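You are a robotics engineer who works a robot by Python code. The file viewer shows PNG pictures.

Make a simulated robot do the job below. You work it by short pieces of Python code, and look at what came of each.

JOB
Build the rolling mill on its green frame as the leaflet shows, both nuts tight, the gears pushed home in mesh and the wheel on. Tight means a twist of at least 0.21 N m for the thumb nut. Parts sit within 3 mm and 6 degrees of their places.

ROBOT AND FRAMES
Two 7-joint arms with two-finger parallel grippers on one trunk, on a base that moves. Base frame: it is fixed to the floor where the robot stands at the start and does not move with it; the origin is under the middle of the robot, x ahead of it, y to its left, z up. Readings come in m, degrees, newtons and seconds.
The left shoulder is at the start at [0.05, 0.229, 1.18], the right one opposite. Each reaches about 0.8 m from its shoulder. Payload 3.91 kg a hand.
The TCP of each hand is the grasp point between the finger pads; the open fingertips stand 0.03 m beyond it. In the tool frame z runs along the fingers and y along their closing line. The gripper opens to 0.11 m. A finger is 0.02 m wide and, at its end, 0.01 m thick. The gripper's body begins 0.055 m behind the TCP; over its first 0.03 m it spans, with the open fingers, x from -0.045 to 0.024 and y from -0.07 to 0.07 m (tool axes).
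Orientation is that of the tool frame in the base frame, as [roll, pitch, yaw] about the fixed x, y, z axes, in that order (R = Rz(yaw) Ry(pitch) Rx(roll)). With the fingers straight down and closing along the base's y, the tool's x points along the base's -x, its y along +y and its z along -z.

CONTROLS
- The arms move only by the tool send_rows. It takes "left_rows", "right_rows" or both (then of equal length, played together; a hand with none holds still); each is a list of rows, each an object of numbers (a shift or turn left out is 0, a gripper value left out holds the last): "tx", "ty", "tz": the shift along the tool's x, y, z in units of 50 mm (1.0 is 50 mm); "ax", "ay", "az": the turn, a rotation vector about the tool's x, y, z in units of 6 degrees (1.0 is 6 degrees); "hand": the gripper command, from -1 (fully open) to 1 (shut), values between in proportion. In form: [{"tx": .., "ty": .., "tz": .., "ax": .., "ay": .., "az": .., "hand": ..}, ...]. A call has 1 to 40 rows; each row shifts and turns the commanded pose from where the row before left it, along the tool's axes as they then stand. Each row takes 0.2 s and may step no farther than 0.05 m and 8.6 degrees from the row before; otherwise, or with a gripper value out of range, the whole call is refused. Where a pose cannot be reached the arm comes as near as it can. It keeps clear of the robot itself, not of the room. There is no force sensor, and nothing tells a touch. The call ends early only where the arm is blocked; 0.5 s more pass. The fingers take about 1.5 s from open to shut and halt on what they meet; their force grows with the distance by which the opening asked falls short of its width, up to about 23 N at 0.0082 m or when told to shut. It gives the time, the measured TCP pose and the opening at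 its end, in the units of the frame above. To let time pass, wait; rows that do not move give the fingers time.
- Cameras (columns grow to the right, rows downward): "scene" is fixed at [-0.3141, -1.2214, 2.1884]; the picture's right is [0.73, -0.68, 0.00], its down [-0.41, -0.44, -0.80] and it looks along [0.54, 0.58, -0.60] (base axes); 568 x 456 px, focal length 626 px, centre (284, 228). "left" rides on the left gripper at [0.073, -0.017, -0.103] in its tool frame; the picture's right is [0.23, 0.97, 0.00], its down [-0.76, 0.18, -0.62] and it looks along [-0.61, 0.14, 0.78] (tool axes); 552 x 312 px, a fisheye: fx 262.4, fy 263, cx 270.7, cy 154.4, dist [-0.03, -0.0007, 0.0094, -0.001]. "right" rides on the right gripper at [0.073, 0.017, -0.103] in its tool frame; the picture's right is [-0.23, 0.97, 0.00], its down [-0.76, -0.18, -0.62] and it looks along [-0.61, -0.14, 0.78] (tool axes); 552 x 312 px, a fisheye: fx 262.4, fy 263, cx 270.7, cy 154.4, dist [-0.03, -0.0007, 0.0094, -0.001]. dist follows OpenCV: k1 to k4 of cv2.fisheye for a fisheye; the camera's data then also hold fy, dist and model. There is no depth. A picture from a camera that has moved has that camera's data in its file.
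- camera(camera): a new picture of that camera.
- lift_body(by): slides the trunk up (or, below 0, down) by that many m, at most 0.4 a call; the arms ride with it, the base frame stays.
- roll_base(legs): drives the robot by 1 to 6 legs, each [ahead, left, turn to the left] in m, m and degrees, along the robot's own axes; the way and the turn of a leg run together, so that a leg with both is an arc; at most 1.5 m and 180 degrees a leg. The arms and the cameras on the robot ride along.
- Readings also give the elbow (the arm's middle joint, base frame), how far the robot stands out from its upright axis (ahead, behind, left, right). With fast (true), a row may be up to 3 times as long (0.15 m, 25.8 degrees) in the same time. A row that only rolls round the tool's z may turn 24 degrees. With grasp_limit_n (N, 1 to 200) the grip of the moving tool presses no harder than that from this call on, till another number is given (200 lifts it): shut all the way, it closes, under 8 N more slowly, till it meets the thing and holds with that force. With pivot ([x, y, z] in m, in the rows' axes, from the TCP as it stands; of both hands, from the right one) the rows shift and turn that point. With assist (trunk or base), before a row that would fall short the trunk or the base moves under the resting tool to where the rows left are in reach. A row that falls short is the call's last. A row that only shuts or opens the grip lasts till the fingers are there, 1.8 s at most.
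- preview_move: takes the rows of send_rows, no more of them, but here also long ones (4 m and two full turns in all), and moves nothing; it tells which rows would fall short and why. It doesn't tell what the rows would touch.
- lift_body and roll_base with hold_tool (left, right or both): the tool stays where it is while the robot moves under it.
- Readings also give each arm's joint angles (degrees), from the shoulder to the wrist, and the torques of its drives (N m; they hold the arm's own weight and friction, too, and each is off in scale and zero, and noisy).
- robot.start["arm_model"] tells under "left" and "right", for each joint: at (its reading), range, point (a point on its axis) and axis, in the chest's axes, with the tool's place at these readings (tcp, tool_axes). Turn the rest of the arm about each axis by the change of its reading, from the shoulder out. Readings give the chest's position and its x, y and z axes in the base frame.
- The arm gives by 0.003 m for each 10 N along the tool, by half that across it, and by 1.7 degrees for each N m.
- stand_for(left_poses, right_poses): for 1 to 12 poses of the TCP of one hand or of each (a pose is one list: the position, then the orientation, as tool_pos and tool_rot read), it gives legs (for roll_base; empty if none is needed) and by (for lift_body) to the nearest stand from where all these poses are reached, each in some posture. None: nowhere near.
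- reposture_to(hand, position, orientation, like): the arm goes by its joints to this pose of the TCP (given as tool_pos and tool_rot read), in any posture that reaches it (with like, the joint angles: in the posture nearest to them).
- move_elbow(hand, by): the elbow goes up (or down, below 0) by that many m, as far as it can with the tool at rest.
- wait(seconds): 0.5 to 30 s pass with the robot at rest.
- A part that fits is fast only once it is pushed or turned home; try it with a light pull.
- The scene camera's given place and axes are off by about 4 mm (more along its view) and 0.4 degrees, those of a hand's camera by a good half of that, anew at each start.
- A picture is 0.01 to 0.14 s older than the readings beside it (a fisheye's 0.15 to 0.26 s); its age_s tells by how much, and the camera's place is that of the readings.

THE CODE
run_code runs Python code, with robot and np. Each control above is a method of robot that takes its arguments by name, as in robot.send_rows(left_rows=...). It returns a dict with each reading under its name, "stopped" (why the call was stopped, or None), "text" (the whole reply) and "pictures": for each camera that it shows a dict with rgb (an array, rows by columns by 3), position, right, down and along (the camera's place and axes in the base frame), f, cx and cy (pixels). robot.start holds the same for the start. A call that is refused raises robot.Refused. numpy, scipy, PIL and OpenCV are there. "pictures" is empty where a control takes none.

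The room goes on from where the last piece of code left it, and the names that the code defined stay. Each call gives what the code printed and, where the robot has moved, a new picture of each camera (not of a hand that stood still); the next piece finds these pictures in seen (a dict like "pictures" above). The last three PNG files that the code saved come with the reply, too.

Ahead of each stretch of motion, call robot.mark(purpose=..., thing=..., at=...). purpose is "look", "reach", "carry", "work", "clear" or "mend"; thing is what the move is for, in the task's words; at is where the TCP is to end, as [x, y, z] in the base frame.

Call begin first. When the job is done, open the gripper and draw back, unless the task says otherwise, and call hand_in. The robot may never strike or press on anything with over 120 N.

Request:
begin()

```text
The code runs in /workdir/runs/start0.
t: 0.0
left_tool_pos: [0.5182, 0.2656, 1.1614]
left_tool_rot: [-179.9, 0.0, -179.9]
left_finger_gap: 0.1098
left_joint angles: [103.7, 41.8, -79.6, 77.5, -83.8, 111.1, -142.1]
left_joint torques: [19.65, 0.39, 8.14, 0.02, 0.07, 0.12, 0.06]
left_elbow: [0.2873, 0.4213, 1.242]
right_tool_pos: [0.3987, -0.1209, 1.1493]
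right_tool_rot: [-179.9, 0.0, 180.0]
right_finger_gap: 0.11
right_joint angles: [94.1, 32.3, -64.7, 106.2, -78.1, 115.2, -102.7]
right_joint torques: [13.54, 0.25, 5.68, -0.9, -0.02, -0.01, 0.0]
right_elbow: [0.3204, -0.3811, 1.2088]
trunk travel left (down, up): [-0.4, 0.103]
robot x, y, heading: [0.0007, -0.0009, -0.0]
stands out: [0.567, 0.295, 0.487, 0.447]
chest position: [-0.0006, -0.0006, 1.1791]
chest axes: [[1.0, 0.0, 0.0], [0.0, 1.0, 0.0], [0.0, 0.0, 1.0]]
at 0 s; pictures: scene, right, left
```

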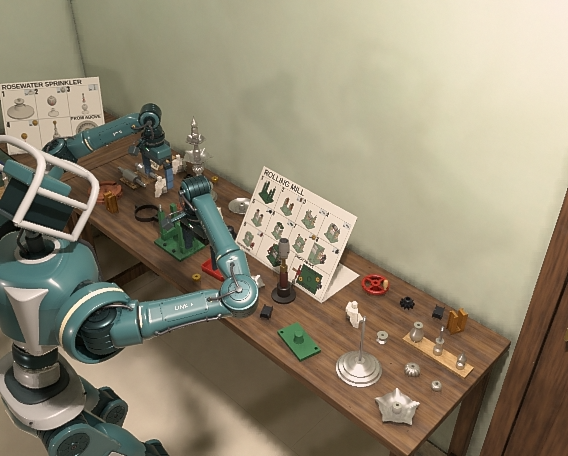

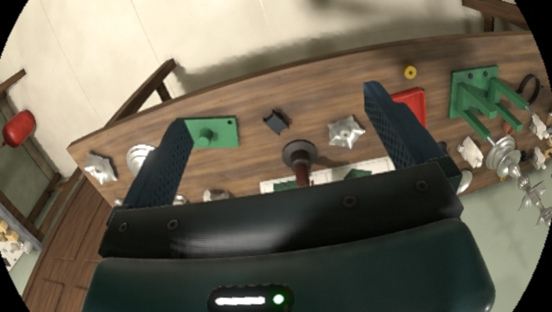

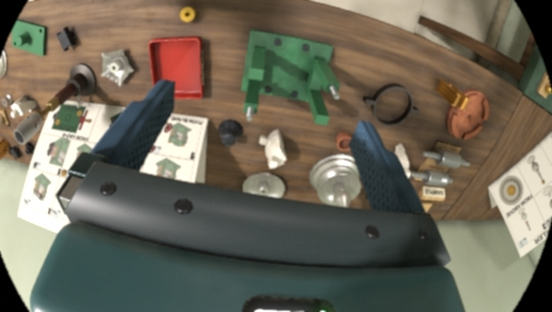

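```python
import numpy as np, cv2
from PIL import Image
print(robot.start.keys())
print(robot.start['text'])
P=robot.start['pictures']
for k,v in P.items():
    print(k,{a:(b if a!='rgb' else b.shape) for a,b in v.items()})
print(robot.start['arm_model'])
def up(img,box=None,s=4,name='a.png'):
    if box is not None:
        x0,y0,x1,y1=box
        img=img[y0:y1,x0:x1]
    im=cv2.resize(img,None,fx=s,fy=s,interpolation=cv2.INTER_CUBIC)
    Image.fromarray(im).save(name)
up(P['scene']['rgb'],(220,150,380,320),7,'a.png')
up(P['scene']['rgb'],(80,100,280,300),5,'b.png')
up(P['scene']['rgb'],(260,250,500,440),5,'c.png')
```

```text
dict_keys(['stopped', 'text', 't', 'left_tool_pos', 'left_tool_rot', 'left_finger_gap', 'left_joint angles', 'left_joint torques', 'left_elbow', 'right_tool_pos', 'right_tool_rot', 'right_finger_gap', 'right_joint angles', 'right_joint torques', 'right_elbow', 'trunk travel left (down, up)', 'robot x, y, heading', 'stands out', 'chest position', 'chest axes', 'pictures', 'arm_model'])
t: 0.0
left_tool_pos: [0.5182, 0.2656, 1.1614]
left_tool_rot: [-179.9, 0.0, -179.9]
left_finger_gap: 0.1098
left_joint angles: [103.7, 41.8, -79.6, 77.5, -83.8, 111.1, -142.1]
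left_joint torques: [19.65, 0.39, 8.14, 0.02, 0.07, 0.12, 0.06]
left_elbow: [0.2873, 0.4213, 1.242]
right_tool_pos: [0.3987, -0.1209, 1.1493]
right_tool_rot: [-179.9, 0.0, 180.0]
right_finger_gap: 0.11
right_joint angles: [94.1, 32.3, -64.7, 106.2, -78.1, 115.2, -102.7]
right_joint torques: [13.54, 0.25, 5.68, -0.9, -0.02, -0.01, 0.0]
right_elbow: [0.3204, -0.3811, 1.2088]
trunk travel left (down, up): [-0.4, 0.103]
robot x, y, heading: [0.0007, -0.0009, -0.0]
stands out: [0.567, 0.295, 0.487, 0.447]
chest position: [-0.0006, -0.0006, 1.1791]
chest axes: [[1.0, 0.0, 0.0], [0.0, 1.0, 0.0], [0.0, 0.0, 1.0]]
scene {'position': array([-0.3141, -1.2214,  2.1884]), 'right': array([ 0.7331, -0.6801,  0.    ]), 'down': array([-0.411 , -0.443 , -0.7968]), 'along': array([ 0.5419,  0.5841, -0.6043]), 'f': 626.4, 'cx': 284.0, 'cy': 228.0, 'age_s': 0.097, 'rgb': (456, 568, 3)}
right {'position': array([ 0.3262, -0.1026,  1.2501]), 'right': array([2.264e-01, 9.740e-01, 8.000e-04]), 'down': array([ 0.7614, -0.1774,  0.6235]), 'along': array([ 0.6074, -0.1406, -0.7819]), 'f': 262.4, 'cx': 270.7, 'cy': 154.4, 'fy': 263.0, 'dist': array([-0.03  , -0.0007,  0.0094, -0.001 ]), 'model': 'fisheye', 'age_s': 0.19, 'rgb': (312, 552, 3)}
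left {'position': array([0.4455, 0.248 , 1.2631]), 'right': array([-2.284e-01,  9.735e-01, -2.000e-04]), 'down': array([0.7614, 0.1787, 0.6232]), 'along': array([ 0.6068,  0.1422, -0.7821]), 'f': 262.4, 'cx': 270.7, 'cy': 154.4, 'fy': 263.0, 'dist': array([-0.03  , -0.0007,  0.0094, -0.001 ]), 'model': 'fisheye', 'age_s': 0.201, 'rgb': (312, 552, 3)}
{'left': {'at': [103.66, 41.76, -79.61, 77.5, -83.85, 111.08, -142.13], 'range': [[-66.0, 170.0], [-23.0, 147.0], [-147.0, 147.0], [2.0, 144.0], [-164.0, 164.0], [-115.0, 115.0], [-172.0, 172.0]], 'point': [[0.05, 0.1646, 0.0], [0.05, 0.229, 0.0], [0.1174, 0.2909, 0.0164], [0.2866, 0.4208, 0.0612], [0.3689, 0.382, 0.0978], [0.5192, 0.2653, 0.1713], [0.5192, 0.2653, 0.1163]], 'axis': [[0.0, -1.0, 0.0], [-0.2361, 0.0, 0.9717], [-0.7249, -0.666, -0.1761], [0.349, -0.1346, -0.9274], [-0.7367, 0.5722, -0.3602], [0.6132, 0.7899, 0.0006], [-0.0009, -0.0001, 1.0]], 'slides': [False, False, False, False, False, False, False], 'tcp': [0.5194, 0.2653, -0.0187], 'tool_axes': [[-1.0, -0.0009, -0.0009], [-0.0009, 1.0, 0.0001], [0.0009, 0.0001, -1.0]]}, 'right': {'at': [94.14, 32.35, -64.74, 106.2, -78.07, 115.16, -102.71], 'range': [[-66.0, 170.0], [-23.0, 147.0], [-147.0, 147.0], [2.0, 144.0], [-164.0, 164.0], [-115.0, 115.0], [-172.0, 172.0]], 'point': [[0.05, -0.1646, 0.0], [0.05, -0.229, 0.0], [0.1284, -0.2788, 0.0057], [0.3202, -0.3796, 0.0281], [0.358, -0.3008, 0.0727], [0.3986, -0.1207, 0.1594], [0.3986, -0.1207, 0.1044]], 'axis': [[0.0, -1.0, 0.0], [0.0723, 0.0, -0.9974], [0.8426, -0.535, 0.0611], [-0.293, -0.3605, 0.8855], [0.1988, 0.883, 0.4252], [-0.9756, 0.2196, 0.0], [0.0, 0.0, -1.0]], 'slides': [False, False, False, False, False, False, False], 'tcp': [0.3986, -0.1207, -0.0306], 'tool_axes': [[-1.0, -0.0003, 0.0], [-0.0003,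 1.0, 0.0], [0.0, 0.0, -1.0]]}}
at 0 s; pictures: a.png, b.png, c.png
```

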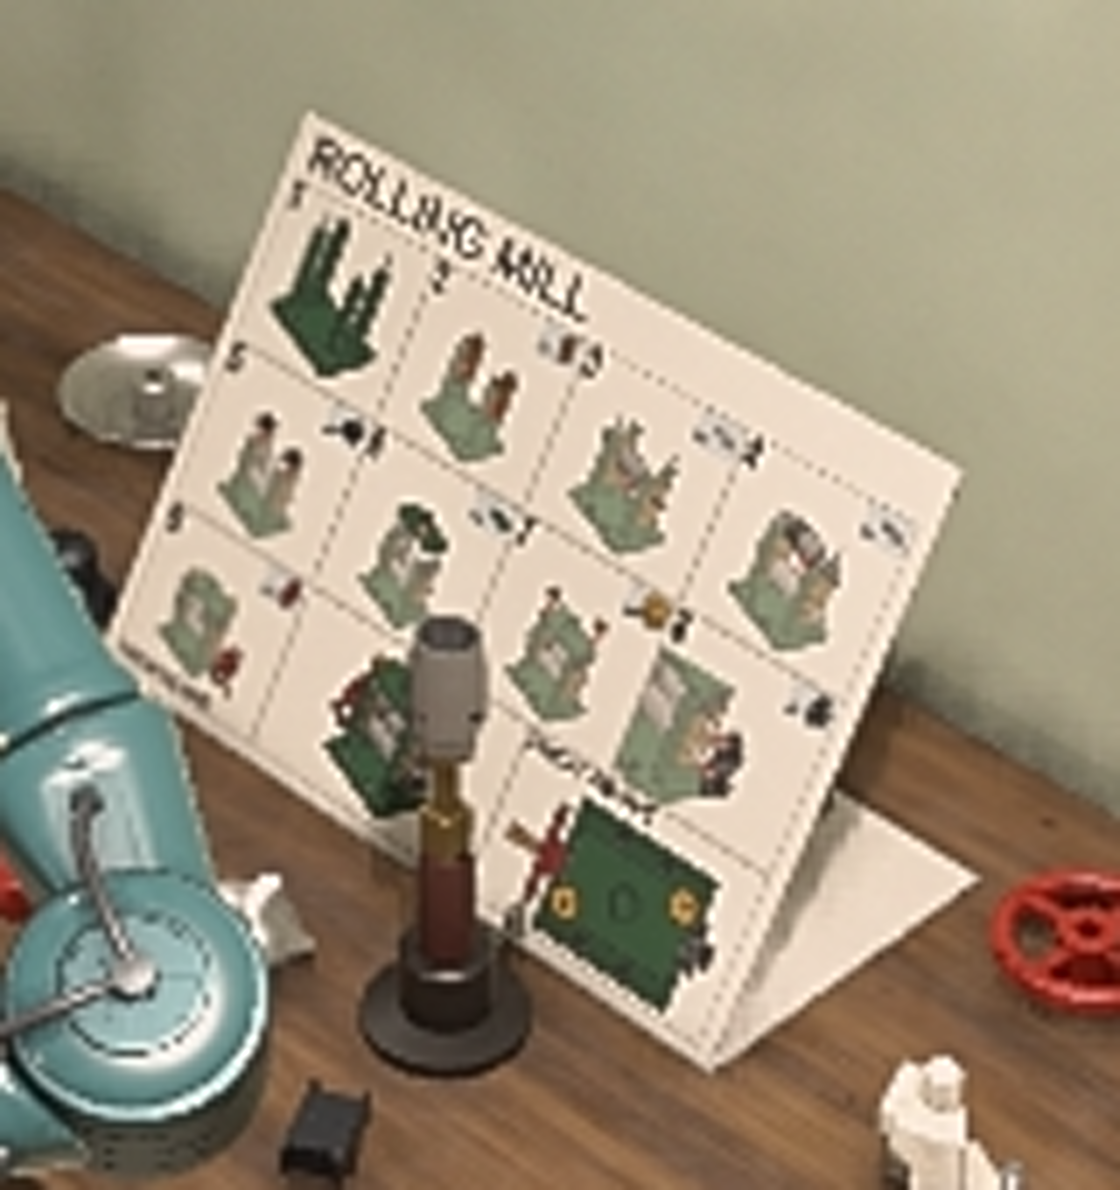

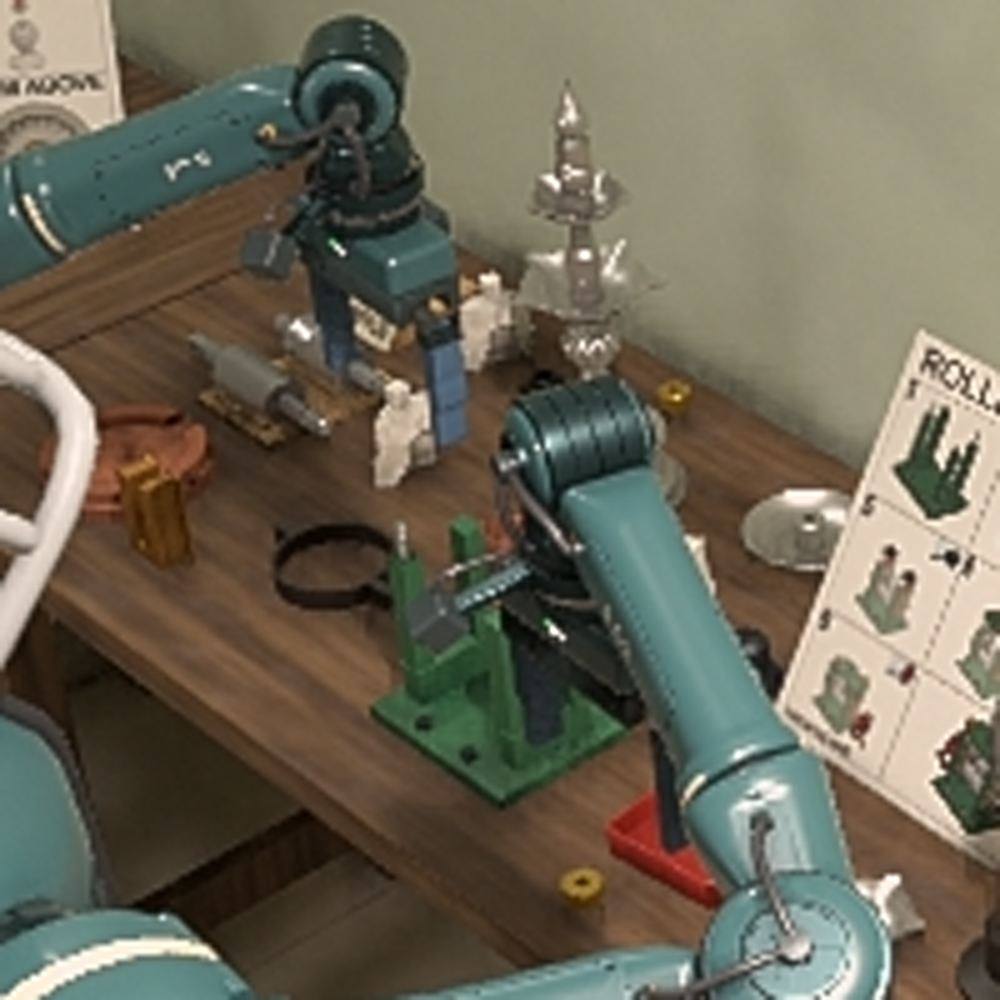

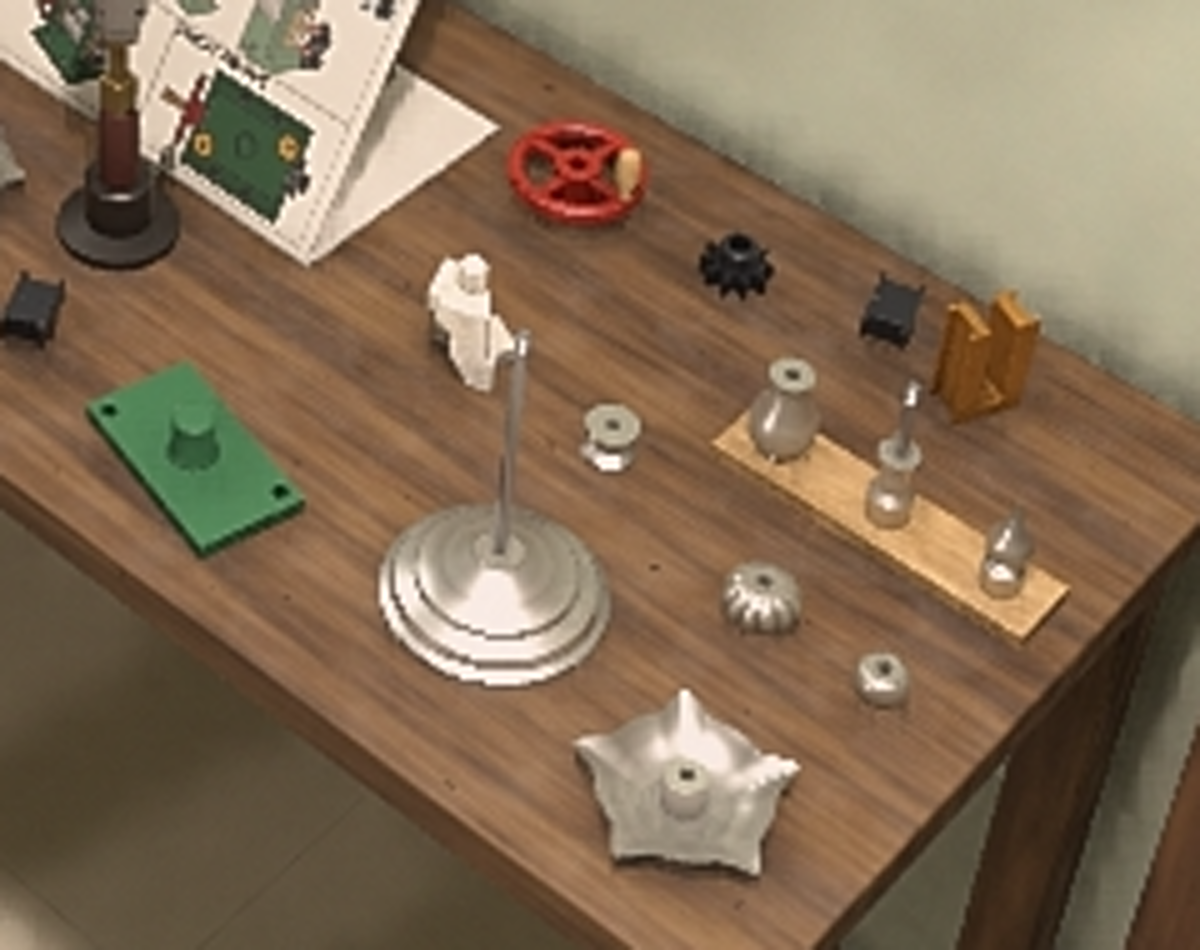

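```python
up(P['left']['rgb'],(0,0,300,220),4,'a.png')
up(P['left']['rgb'],(220,0,552,240),4,'b.png')
up(P['right']['rgb'],(60,30,552,240),3,'c.png')
```

```text
at 0 s; pictures: a.png, b.png, c.png
```

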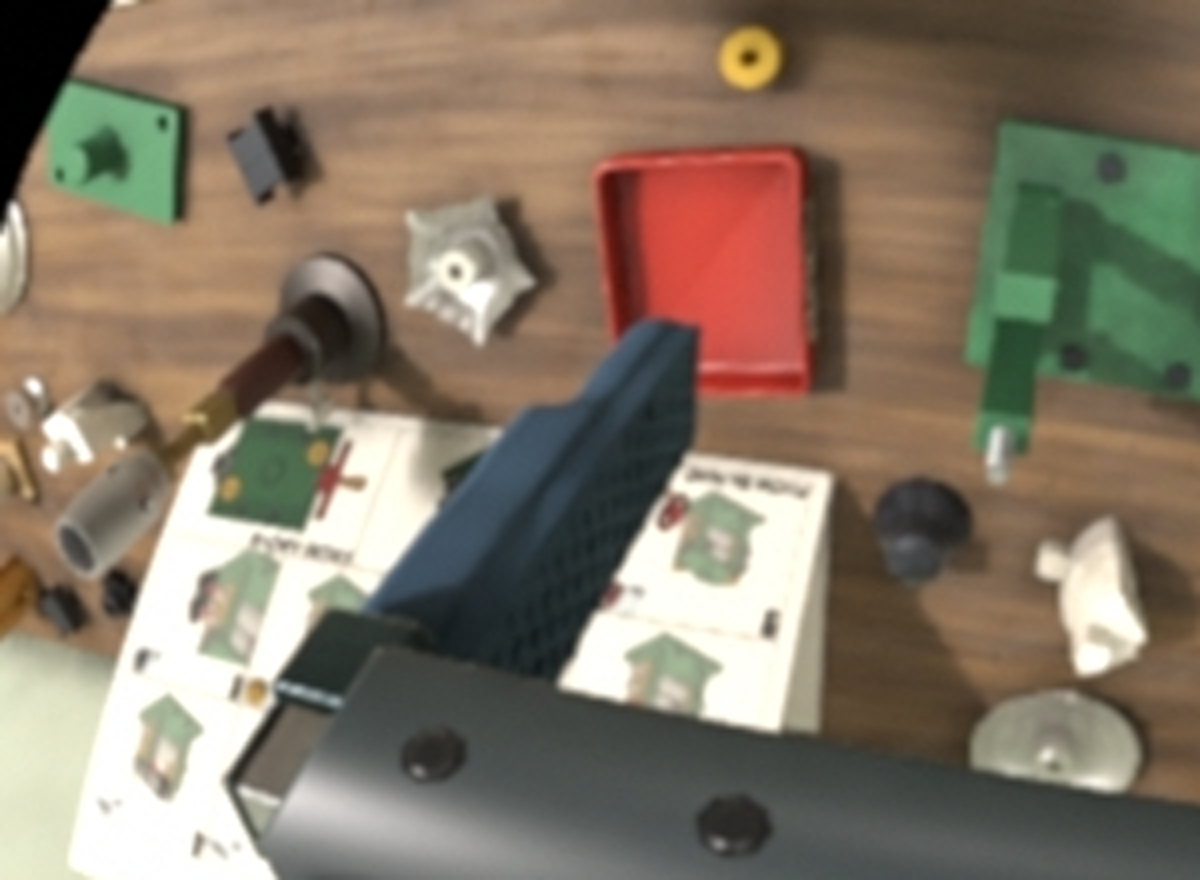

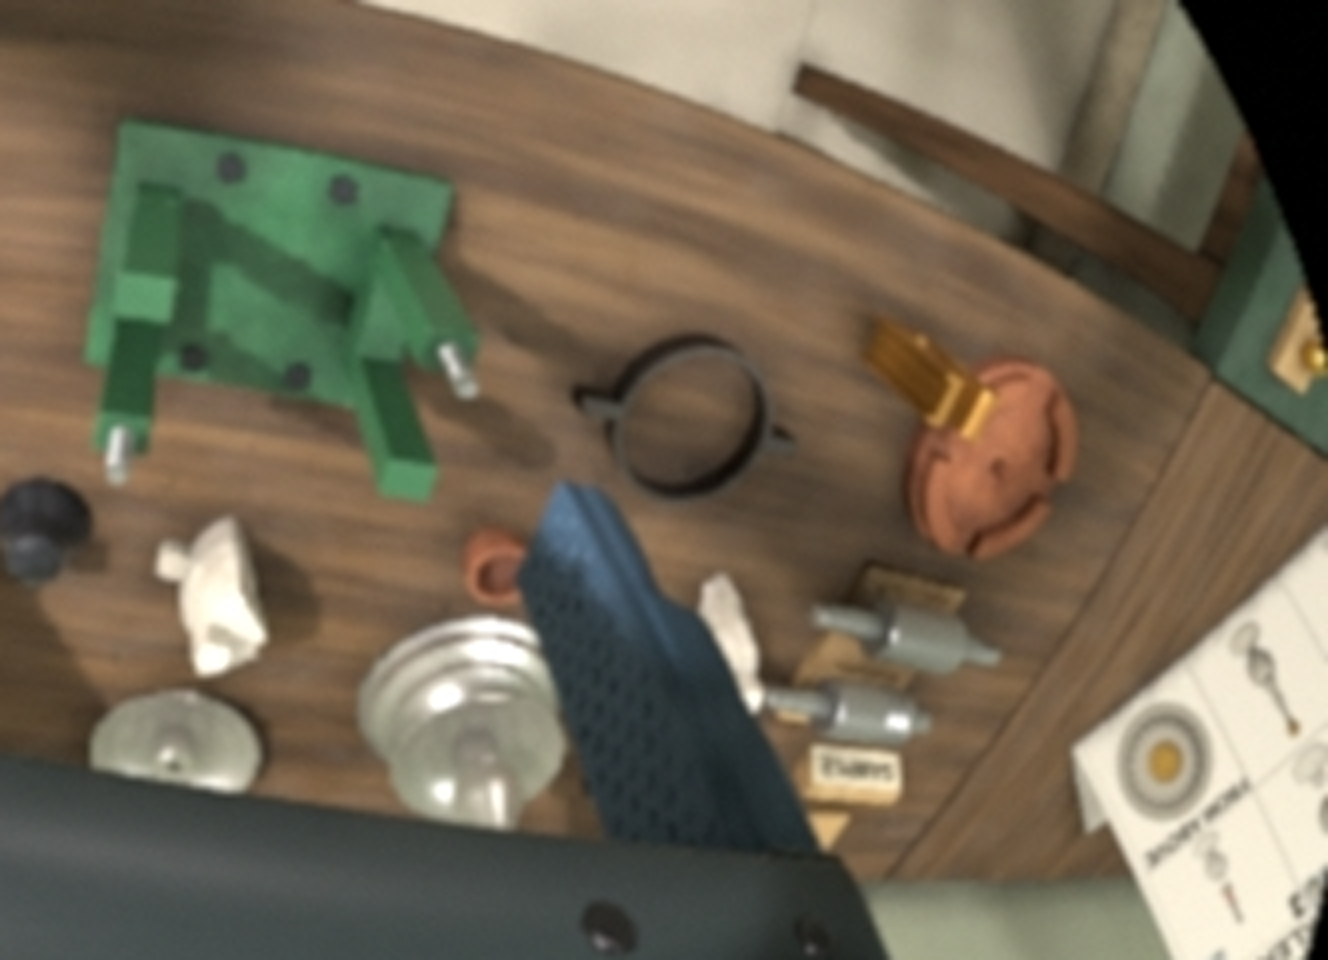

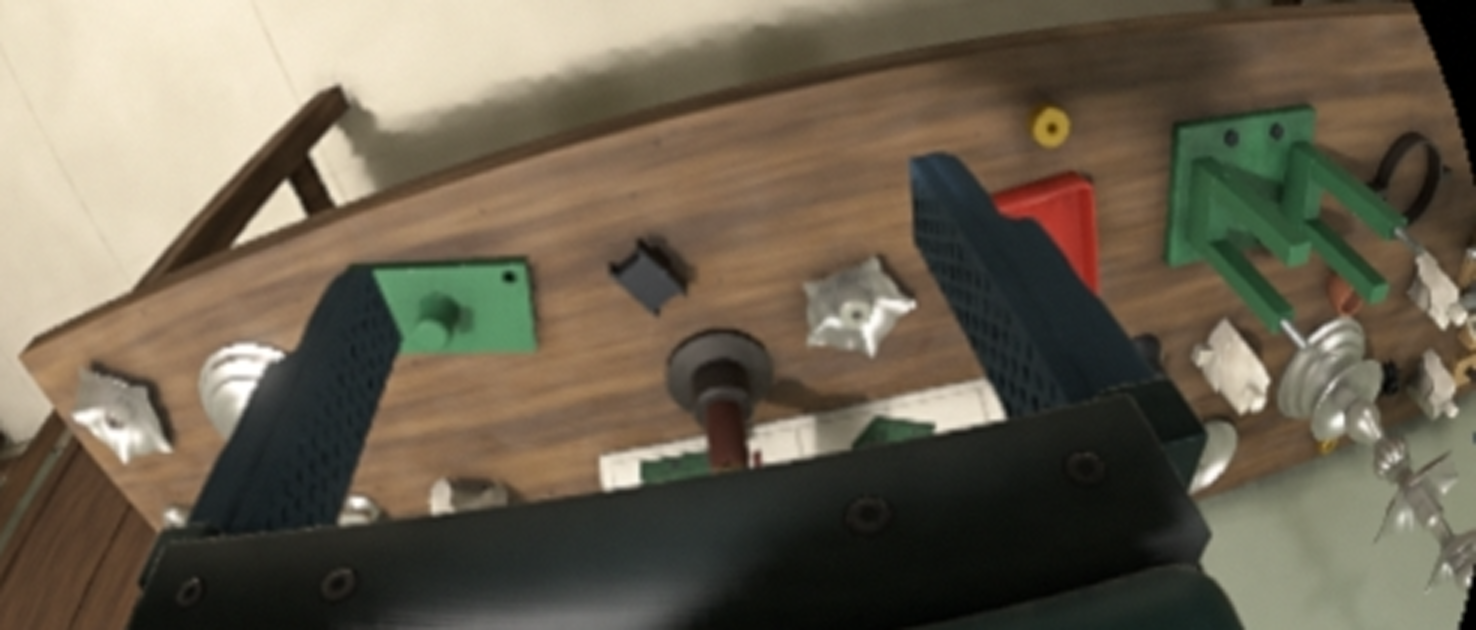

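```python
from scipy.spatial.transform import Rotation as Rot
from scipy.optimize import least_squares
def ray(c,uv):
    u,v=uv
    if c.get('model')=='fisheye':
        x=(u-c['cx'])/c['f']; y=(v-c['cy'])/c['fy']
        rd=np.hypot(x,y); th=rd; k=c['dist']
        for _ in range(20):
            f=th*(1+k[0]*th**2+k[1]*th**4+k[2]*th**6+k[3]*th**8)-rd
            df=1+3*k[0]*th**2+5*k[1]*th**4+7*k[2]*th**6+9*k[3]*th**8
            th-=f/df
        s=np.sin(th)/rd if rd>1e-9 else 1
        d=np.array([x*s,y*s,np.cos(th)])
    else:
        d=np.array([(u-c['cx'])/c['f'],(v-c['cy'])/c['f'],1.])
    w=d[0]*np.array(c['right'])+d[1]*np.array(c['down'])+d[2]*np.array(c['along'])
    return w/np.linalg.norm(w)
def proj(c,X):
    X=np.asarray(X,float); sh=X.shape
    D=X.reshape(-1,3)-np.array(c['position'])
    x=D@np.array(c['right']); y=D@np.array(c['down']); z=D@np.array(c['along'])
    if c.get('model')=='fisheye':
        r=np.hypot(x,y); th=np.arctan2(r,z); k=c['dist']
        rd=th*(1+k[0]*th**2+k[1]*th**4+k[2]*th**6+k[3]*th**8)
        s=rd/np.maximum(r,1e-12)
        uv=np.stack([c['cx']+c['f']*x*s,c['cy']+c['fy']*y*s],-1)
    else:
        uv=np.stack([c['cx']+c['f']*x/z,c['cy']+c['f']*y/z],-1)
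    return uv.reshape(sh[:-1]+(2,))
def onz(c,uv,z):
    d=ray(c,uv); p=np.array(c['position']); return p+d*(z-p[2])/d[2]
def tri(obs):
    A=np.zeros((3,3)); b=np.zeros(3)
    for c,uv in obs:
        d=ray(c,uv); M=np.eye(3)-np.outer(d,d); A+=M; b+=M@np.array(c['position'])
    X=np.linalg.solve(A,b)
    r=least_squares(lambda X:np.concatenate([proj(c,X)-np.array(uv) for c,uv in obs]),X)
    return r.x.round(4),r.fun.round(2)
def px(box0,s,uv): # from zoomed to original pixel coords
    return (box0[0]+(uv[0]+.5)/s-.5, box0[1]+(uv[1]+.5)/s-.5)
S0,L0,R0=P['scene'],P['left'],P['right']
La=lambda *uv:(L0,px((0,0),4,uv)); Lb=lambda *uv:(L0,px((220,0),4,uv)); Rc=lambda *uv:(R0,px((60,30),3,uv))
Sa=lambda *uv:(S0,px((220,150),7,uv));Sb=lambda *uv:(S0,px((80,100),5,uv));Sc=lambda *uv:(S0,px((260,250),5,uv))
print('nut',tri([La(749,57),Rc(1051,127),Sb(581,883)]))
print('frame corner near right',tri([Lb(123,123),Rc(1177,124),Sb(503,795)]))
print('frame corner near left',tri([Lb(451,184),Rc(1311,105),Sb(371,709)]))
print('frame corner far right',tri([Lb(87,362),Rc(1172,265),Sb(627,723)]))
print('stud left top',tri([Lb(467,388),Sb(402,525)]))
print('stud right top',tri([Lb(118,474),Rc(1302,345)]))
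print('cap hole',tri([La(162,123),Rc(509,277),Sc(108,410)]))
print('leaflet BR',tri([Sa(712,1070),Rc(601,456)]))
print('leaflet BL',tri([Sa(110,645),La(833,474)]))
print('leaflet TR',tri([Sa(962,470),La(70,862)]))
```

```text
nut (array([0.5283, 0.1212, 0.8148]), array([ 0.45,  0.14, -1.66,  0.02, -1.2 , -1.76]))
frame corner near right (array([0.542 , 0.2349, 0.8066]), array([ 0.18, -0.1 , -1.2 ,  1.06, -1.93, -0.29]))
frame corner near left (array([0.5338, 0.3823, 0.8041]), array([-0.04,  0.03, -1.26,  0.31, -1.41, -1.03]))
frame corner far right (array([0.6575, 0.2419, 0.8105]), array([ 0.55, -0.44, -2.01,  0.38, -1.05, -1.95]))
stud left top (array([0.5744, 0.3701, 0.9448]), array([-0.22,  0.33, -0.86,  0.42]))
stud right top (array([0.6265, 0.2609, 0.9593]), array([ 0.22, -0.42, -0.15,  0.65]))
cap hole (array([ 0.5725, -0.2492,  0.805 ]), array([ 2.26,  0.18, -2.2 ,  0.45, -0.93, -1.48]))
leaflet BR (array([ 0.7676, -0.2325,  0.7818]), array([ 0.19, -0.37, -0.09, -0.31]))
leaflet BL (array([0.7457, 0.1817, 0.7955]), array([-0.96,  1.06, -0.22,  0.81]))
leaflet TR (array([ 0.9045, -0.2376,  1.0601]), array([ 0.3 , -1.02,  0.1 , -0.8 ]))
at 0 s; pictures: none, as the robot has not moved
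```

```python
def warp(c,O,U,V,w,h,img=None):
    # O origin (top-left), U,V step per px
    j,i=np.meshgrid(np.arange(w),np.arange(h))
    X=np.array(O)[None,None]+j[...,None]*np.array(U)+i[...,None]*np.array(V)
    uv=proj(c,X).astype(np.float32)
    return cv2.remap(c['rgb'] if img is None else img,uv[...,0],uv[...,1],cv2.INTER_CUBIC)
def top(c,x0,x1,y0,y1,z,res=0.001,grid=0.05):
    # picture up = +x, picture right = -y
    w=int((y1-y0)/res); h=int((x1-x0)/res)
    im=warp(c,[x1,y1,z],[0,-res,0],[-res,0,0],w,h).copy()
    if grid:
        for x in np.arange(np.ceil(x0/grid)*grid,x1,grid):
            r=int(round((x1-x)/res)); im[r:r+1,:12]=(0,255,255); cv2.putText(im,'%.3f'%x,(14,r+4),0,0.4,(0,255,255),1)
            for y in np.arange(np.ceil(y0/grid)*grid,y1,grid):
                q=int(round((y1-y)/res)); cv2.circle(im,(q,r),1,(0,255,255),-1)
        for y in np.arange(np.ceil(y0/grid)*grid,y1,grid):
            q=int(round((y1-y)/res)); im[:12,q:q+1]=(0,255,255); cv2.putText(im,'%.3f'%y,(q-18,24),0,0.35,(0,255,255),1)
    return im
def save(im,n): Image.fromarray(im).save(n)
acc=[robot.camera(camera='scene')['pictures']['scene'] for _ in range(6)]
S1=dict(acc[0]); S1['rgb']=np.mean([a['rgb'] for a in acc],0).round().astype(np.uint8)
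print(np.std([a['rgb'].astype(float) for a in acc],0).mean())
save(top(S1,0.4,1.1,-0.85,0.85,0.797,0.001,0.1),'a.png')
src=np.float32([px((220,150),7,p) for p in [(310,112),(962,470),(712,1070),(110,645)]])
H=cv2.getPerspectiveTransform(src,np.float32([(0,0),(1400,0),(1400,1000),(0,1000)]))
save(cv2.warpPerspective(S1['rgb'],H,(1400,1000),flags=cv2.INTER_CUBIC),'b.png')
```

```text
0.6631828541469623
at 0 s; pictures: a.png, b.png
```

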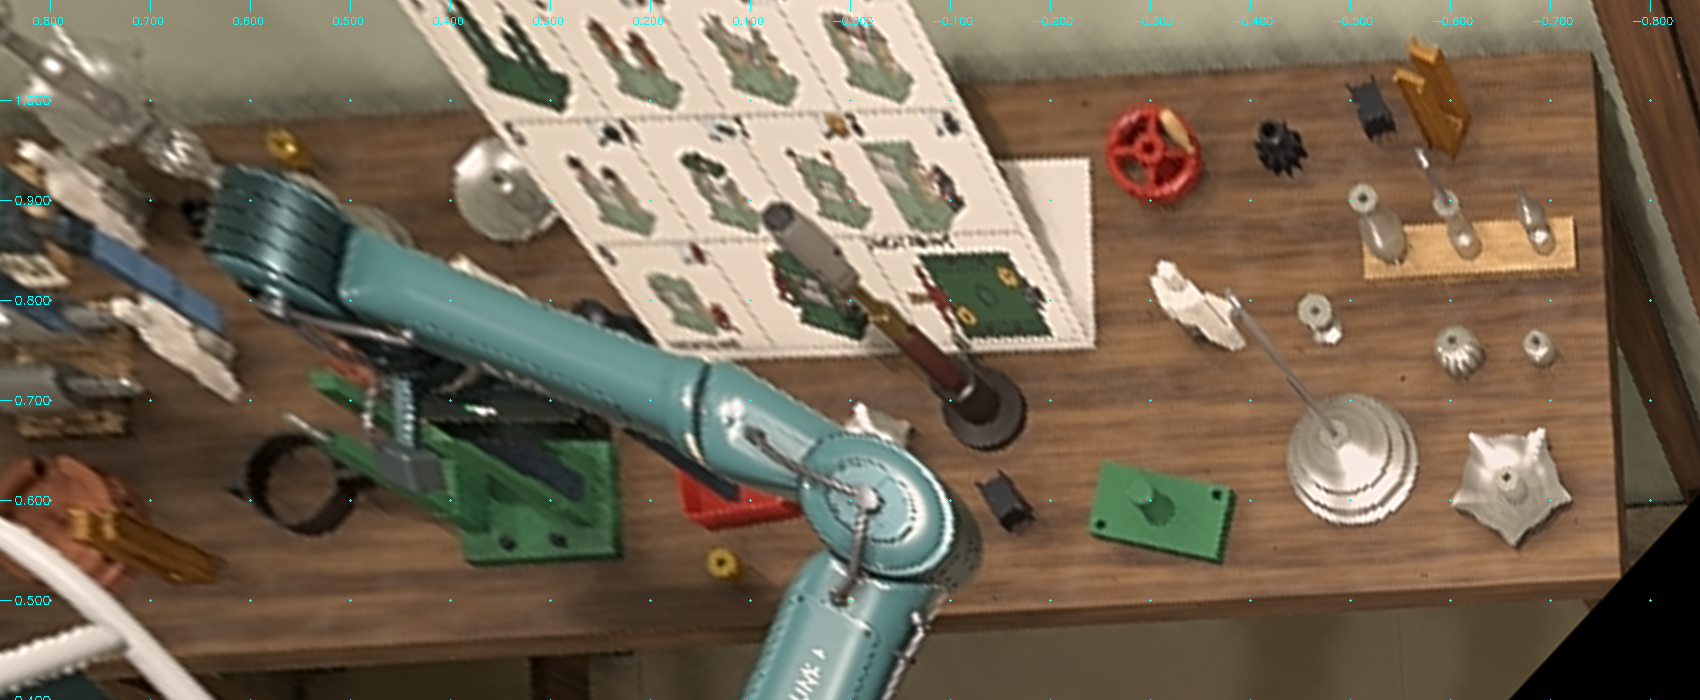

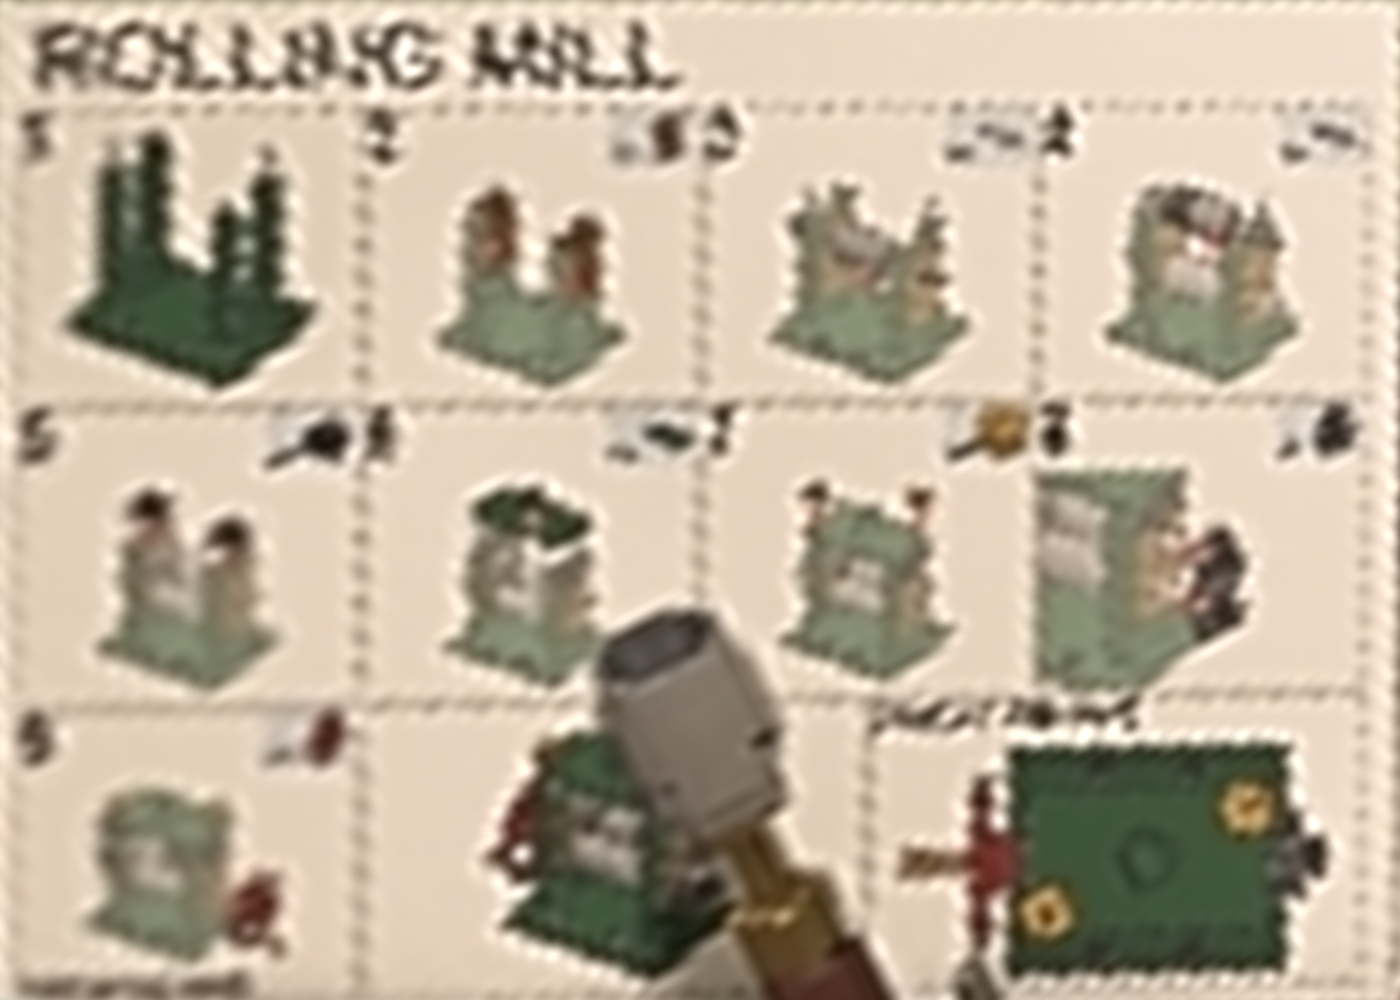

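```python
print('burner top',tri([Sa(447,635),La(75,545)]))
print('burner foot',tri([Sa(445,1025),La(330,320),Rc(720,372)]))
print('lamp mid',tri([Sb(585,345),Rc(1390,460)]))
print('lamp top dir',onz(S0,px((80,100),5,(567,82)),1.15),onz(S0,px((80,100),5,(567,82)),1.2))
print('nut2',tri([Sb(673,393),Rc(1327,443)]))
print('bearing A top',tri([Sb(153,478),Lb(962,405)]))
print('roll1 right end',tri([Sb(326,428),Lb(813,615)]))
print('roll1 left end',tri([Sb(192,340),Lb(998,658)]))
up(S1['rgb'],None,3,'a.png')
up(S1['rgb'],(0,60,240,260),6,'b.png')
```

```text
burner top (array([ 0.6922, -0.1351,  1.0204]), array([ 0.22, -0.38,  0.05, -0.24]))
burner foot (array([ 0.6922, -0.1278,  0.7957]), array([-1.  , -2.55,  2.36, -0.65, -2.9 ,  0.67]))
lamp mid (array([0.8066, 0.4731, 0.9496]), array([-0.94, -0.48, -0.89,  0.14]))
lamp top dir [0.83009607 0.49215265 1.15      ] [0.77500188 0.40964338 1.2       ]
nut2 (array([0.9456, 0.5614, 0.8076]), array([-0.96, -0.95, -1.34, -0.11]))
bearing A top (array([0.5313, 0.6624, 0.8649]), array([-1.88, -1.04, -1.35,  0.12]))
roll1 right end (array([0.7134, 0.7136, 0.7987]), array([-0.31,  0.11, -0.16,  0.15]))
roll1 left end (array([0.701 , 0.9027, 0.8074]), array([-1.13, -1.11, -1.25, -0.33]))
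at 0 s; pictures: a.png, b.png
```

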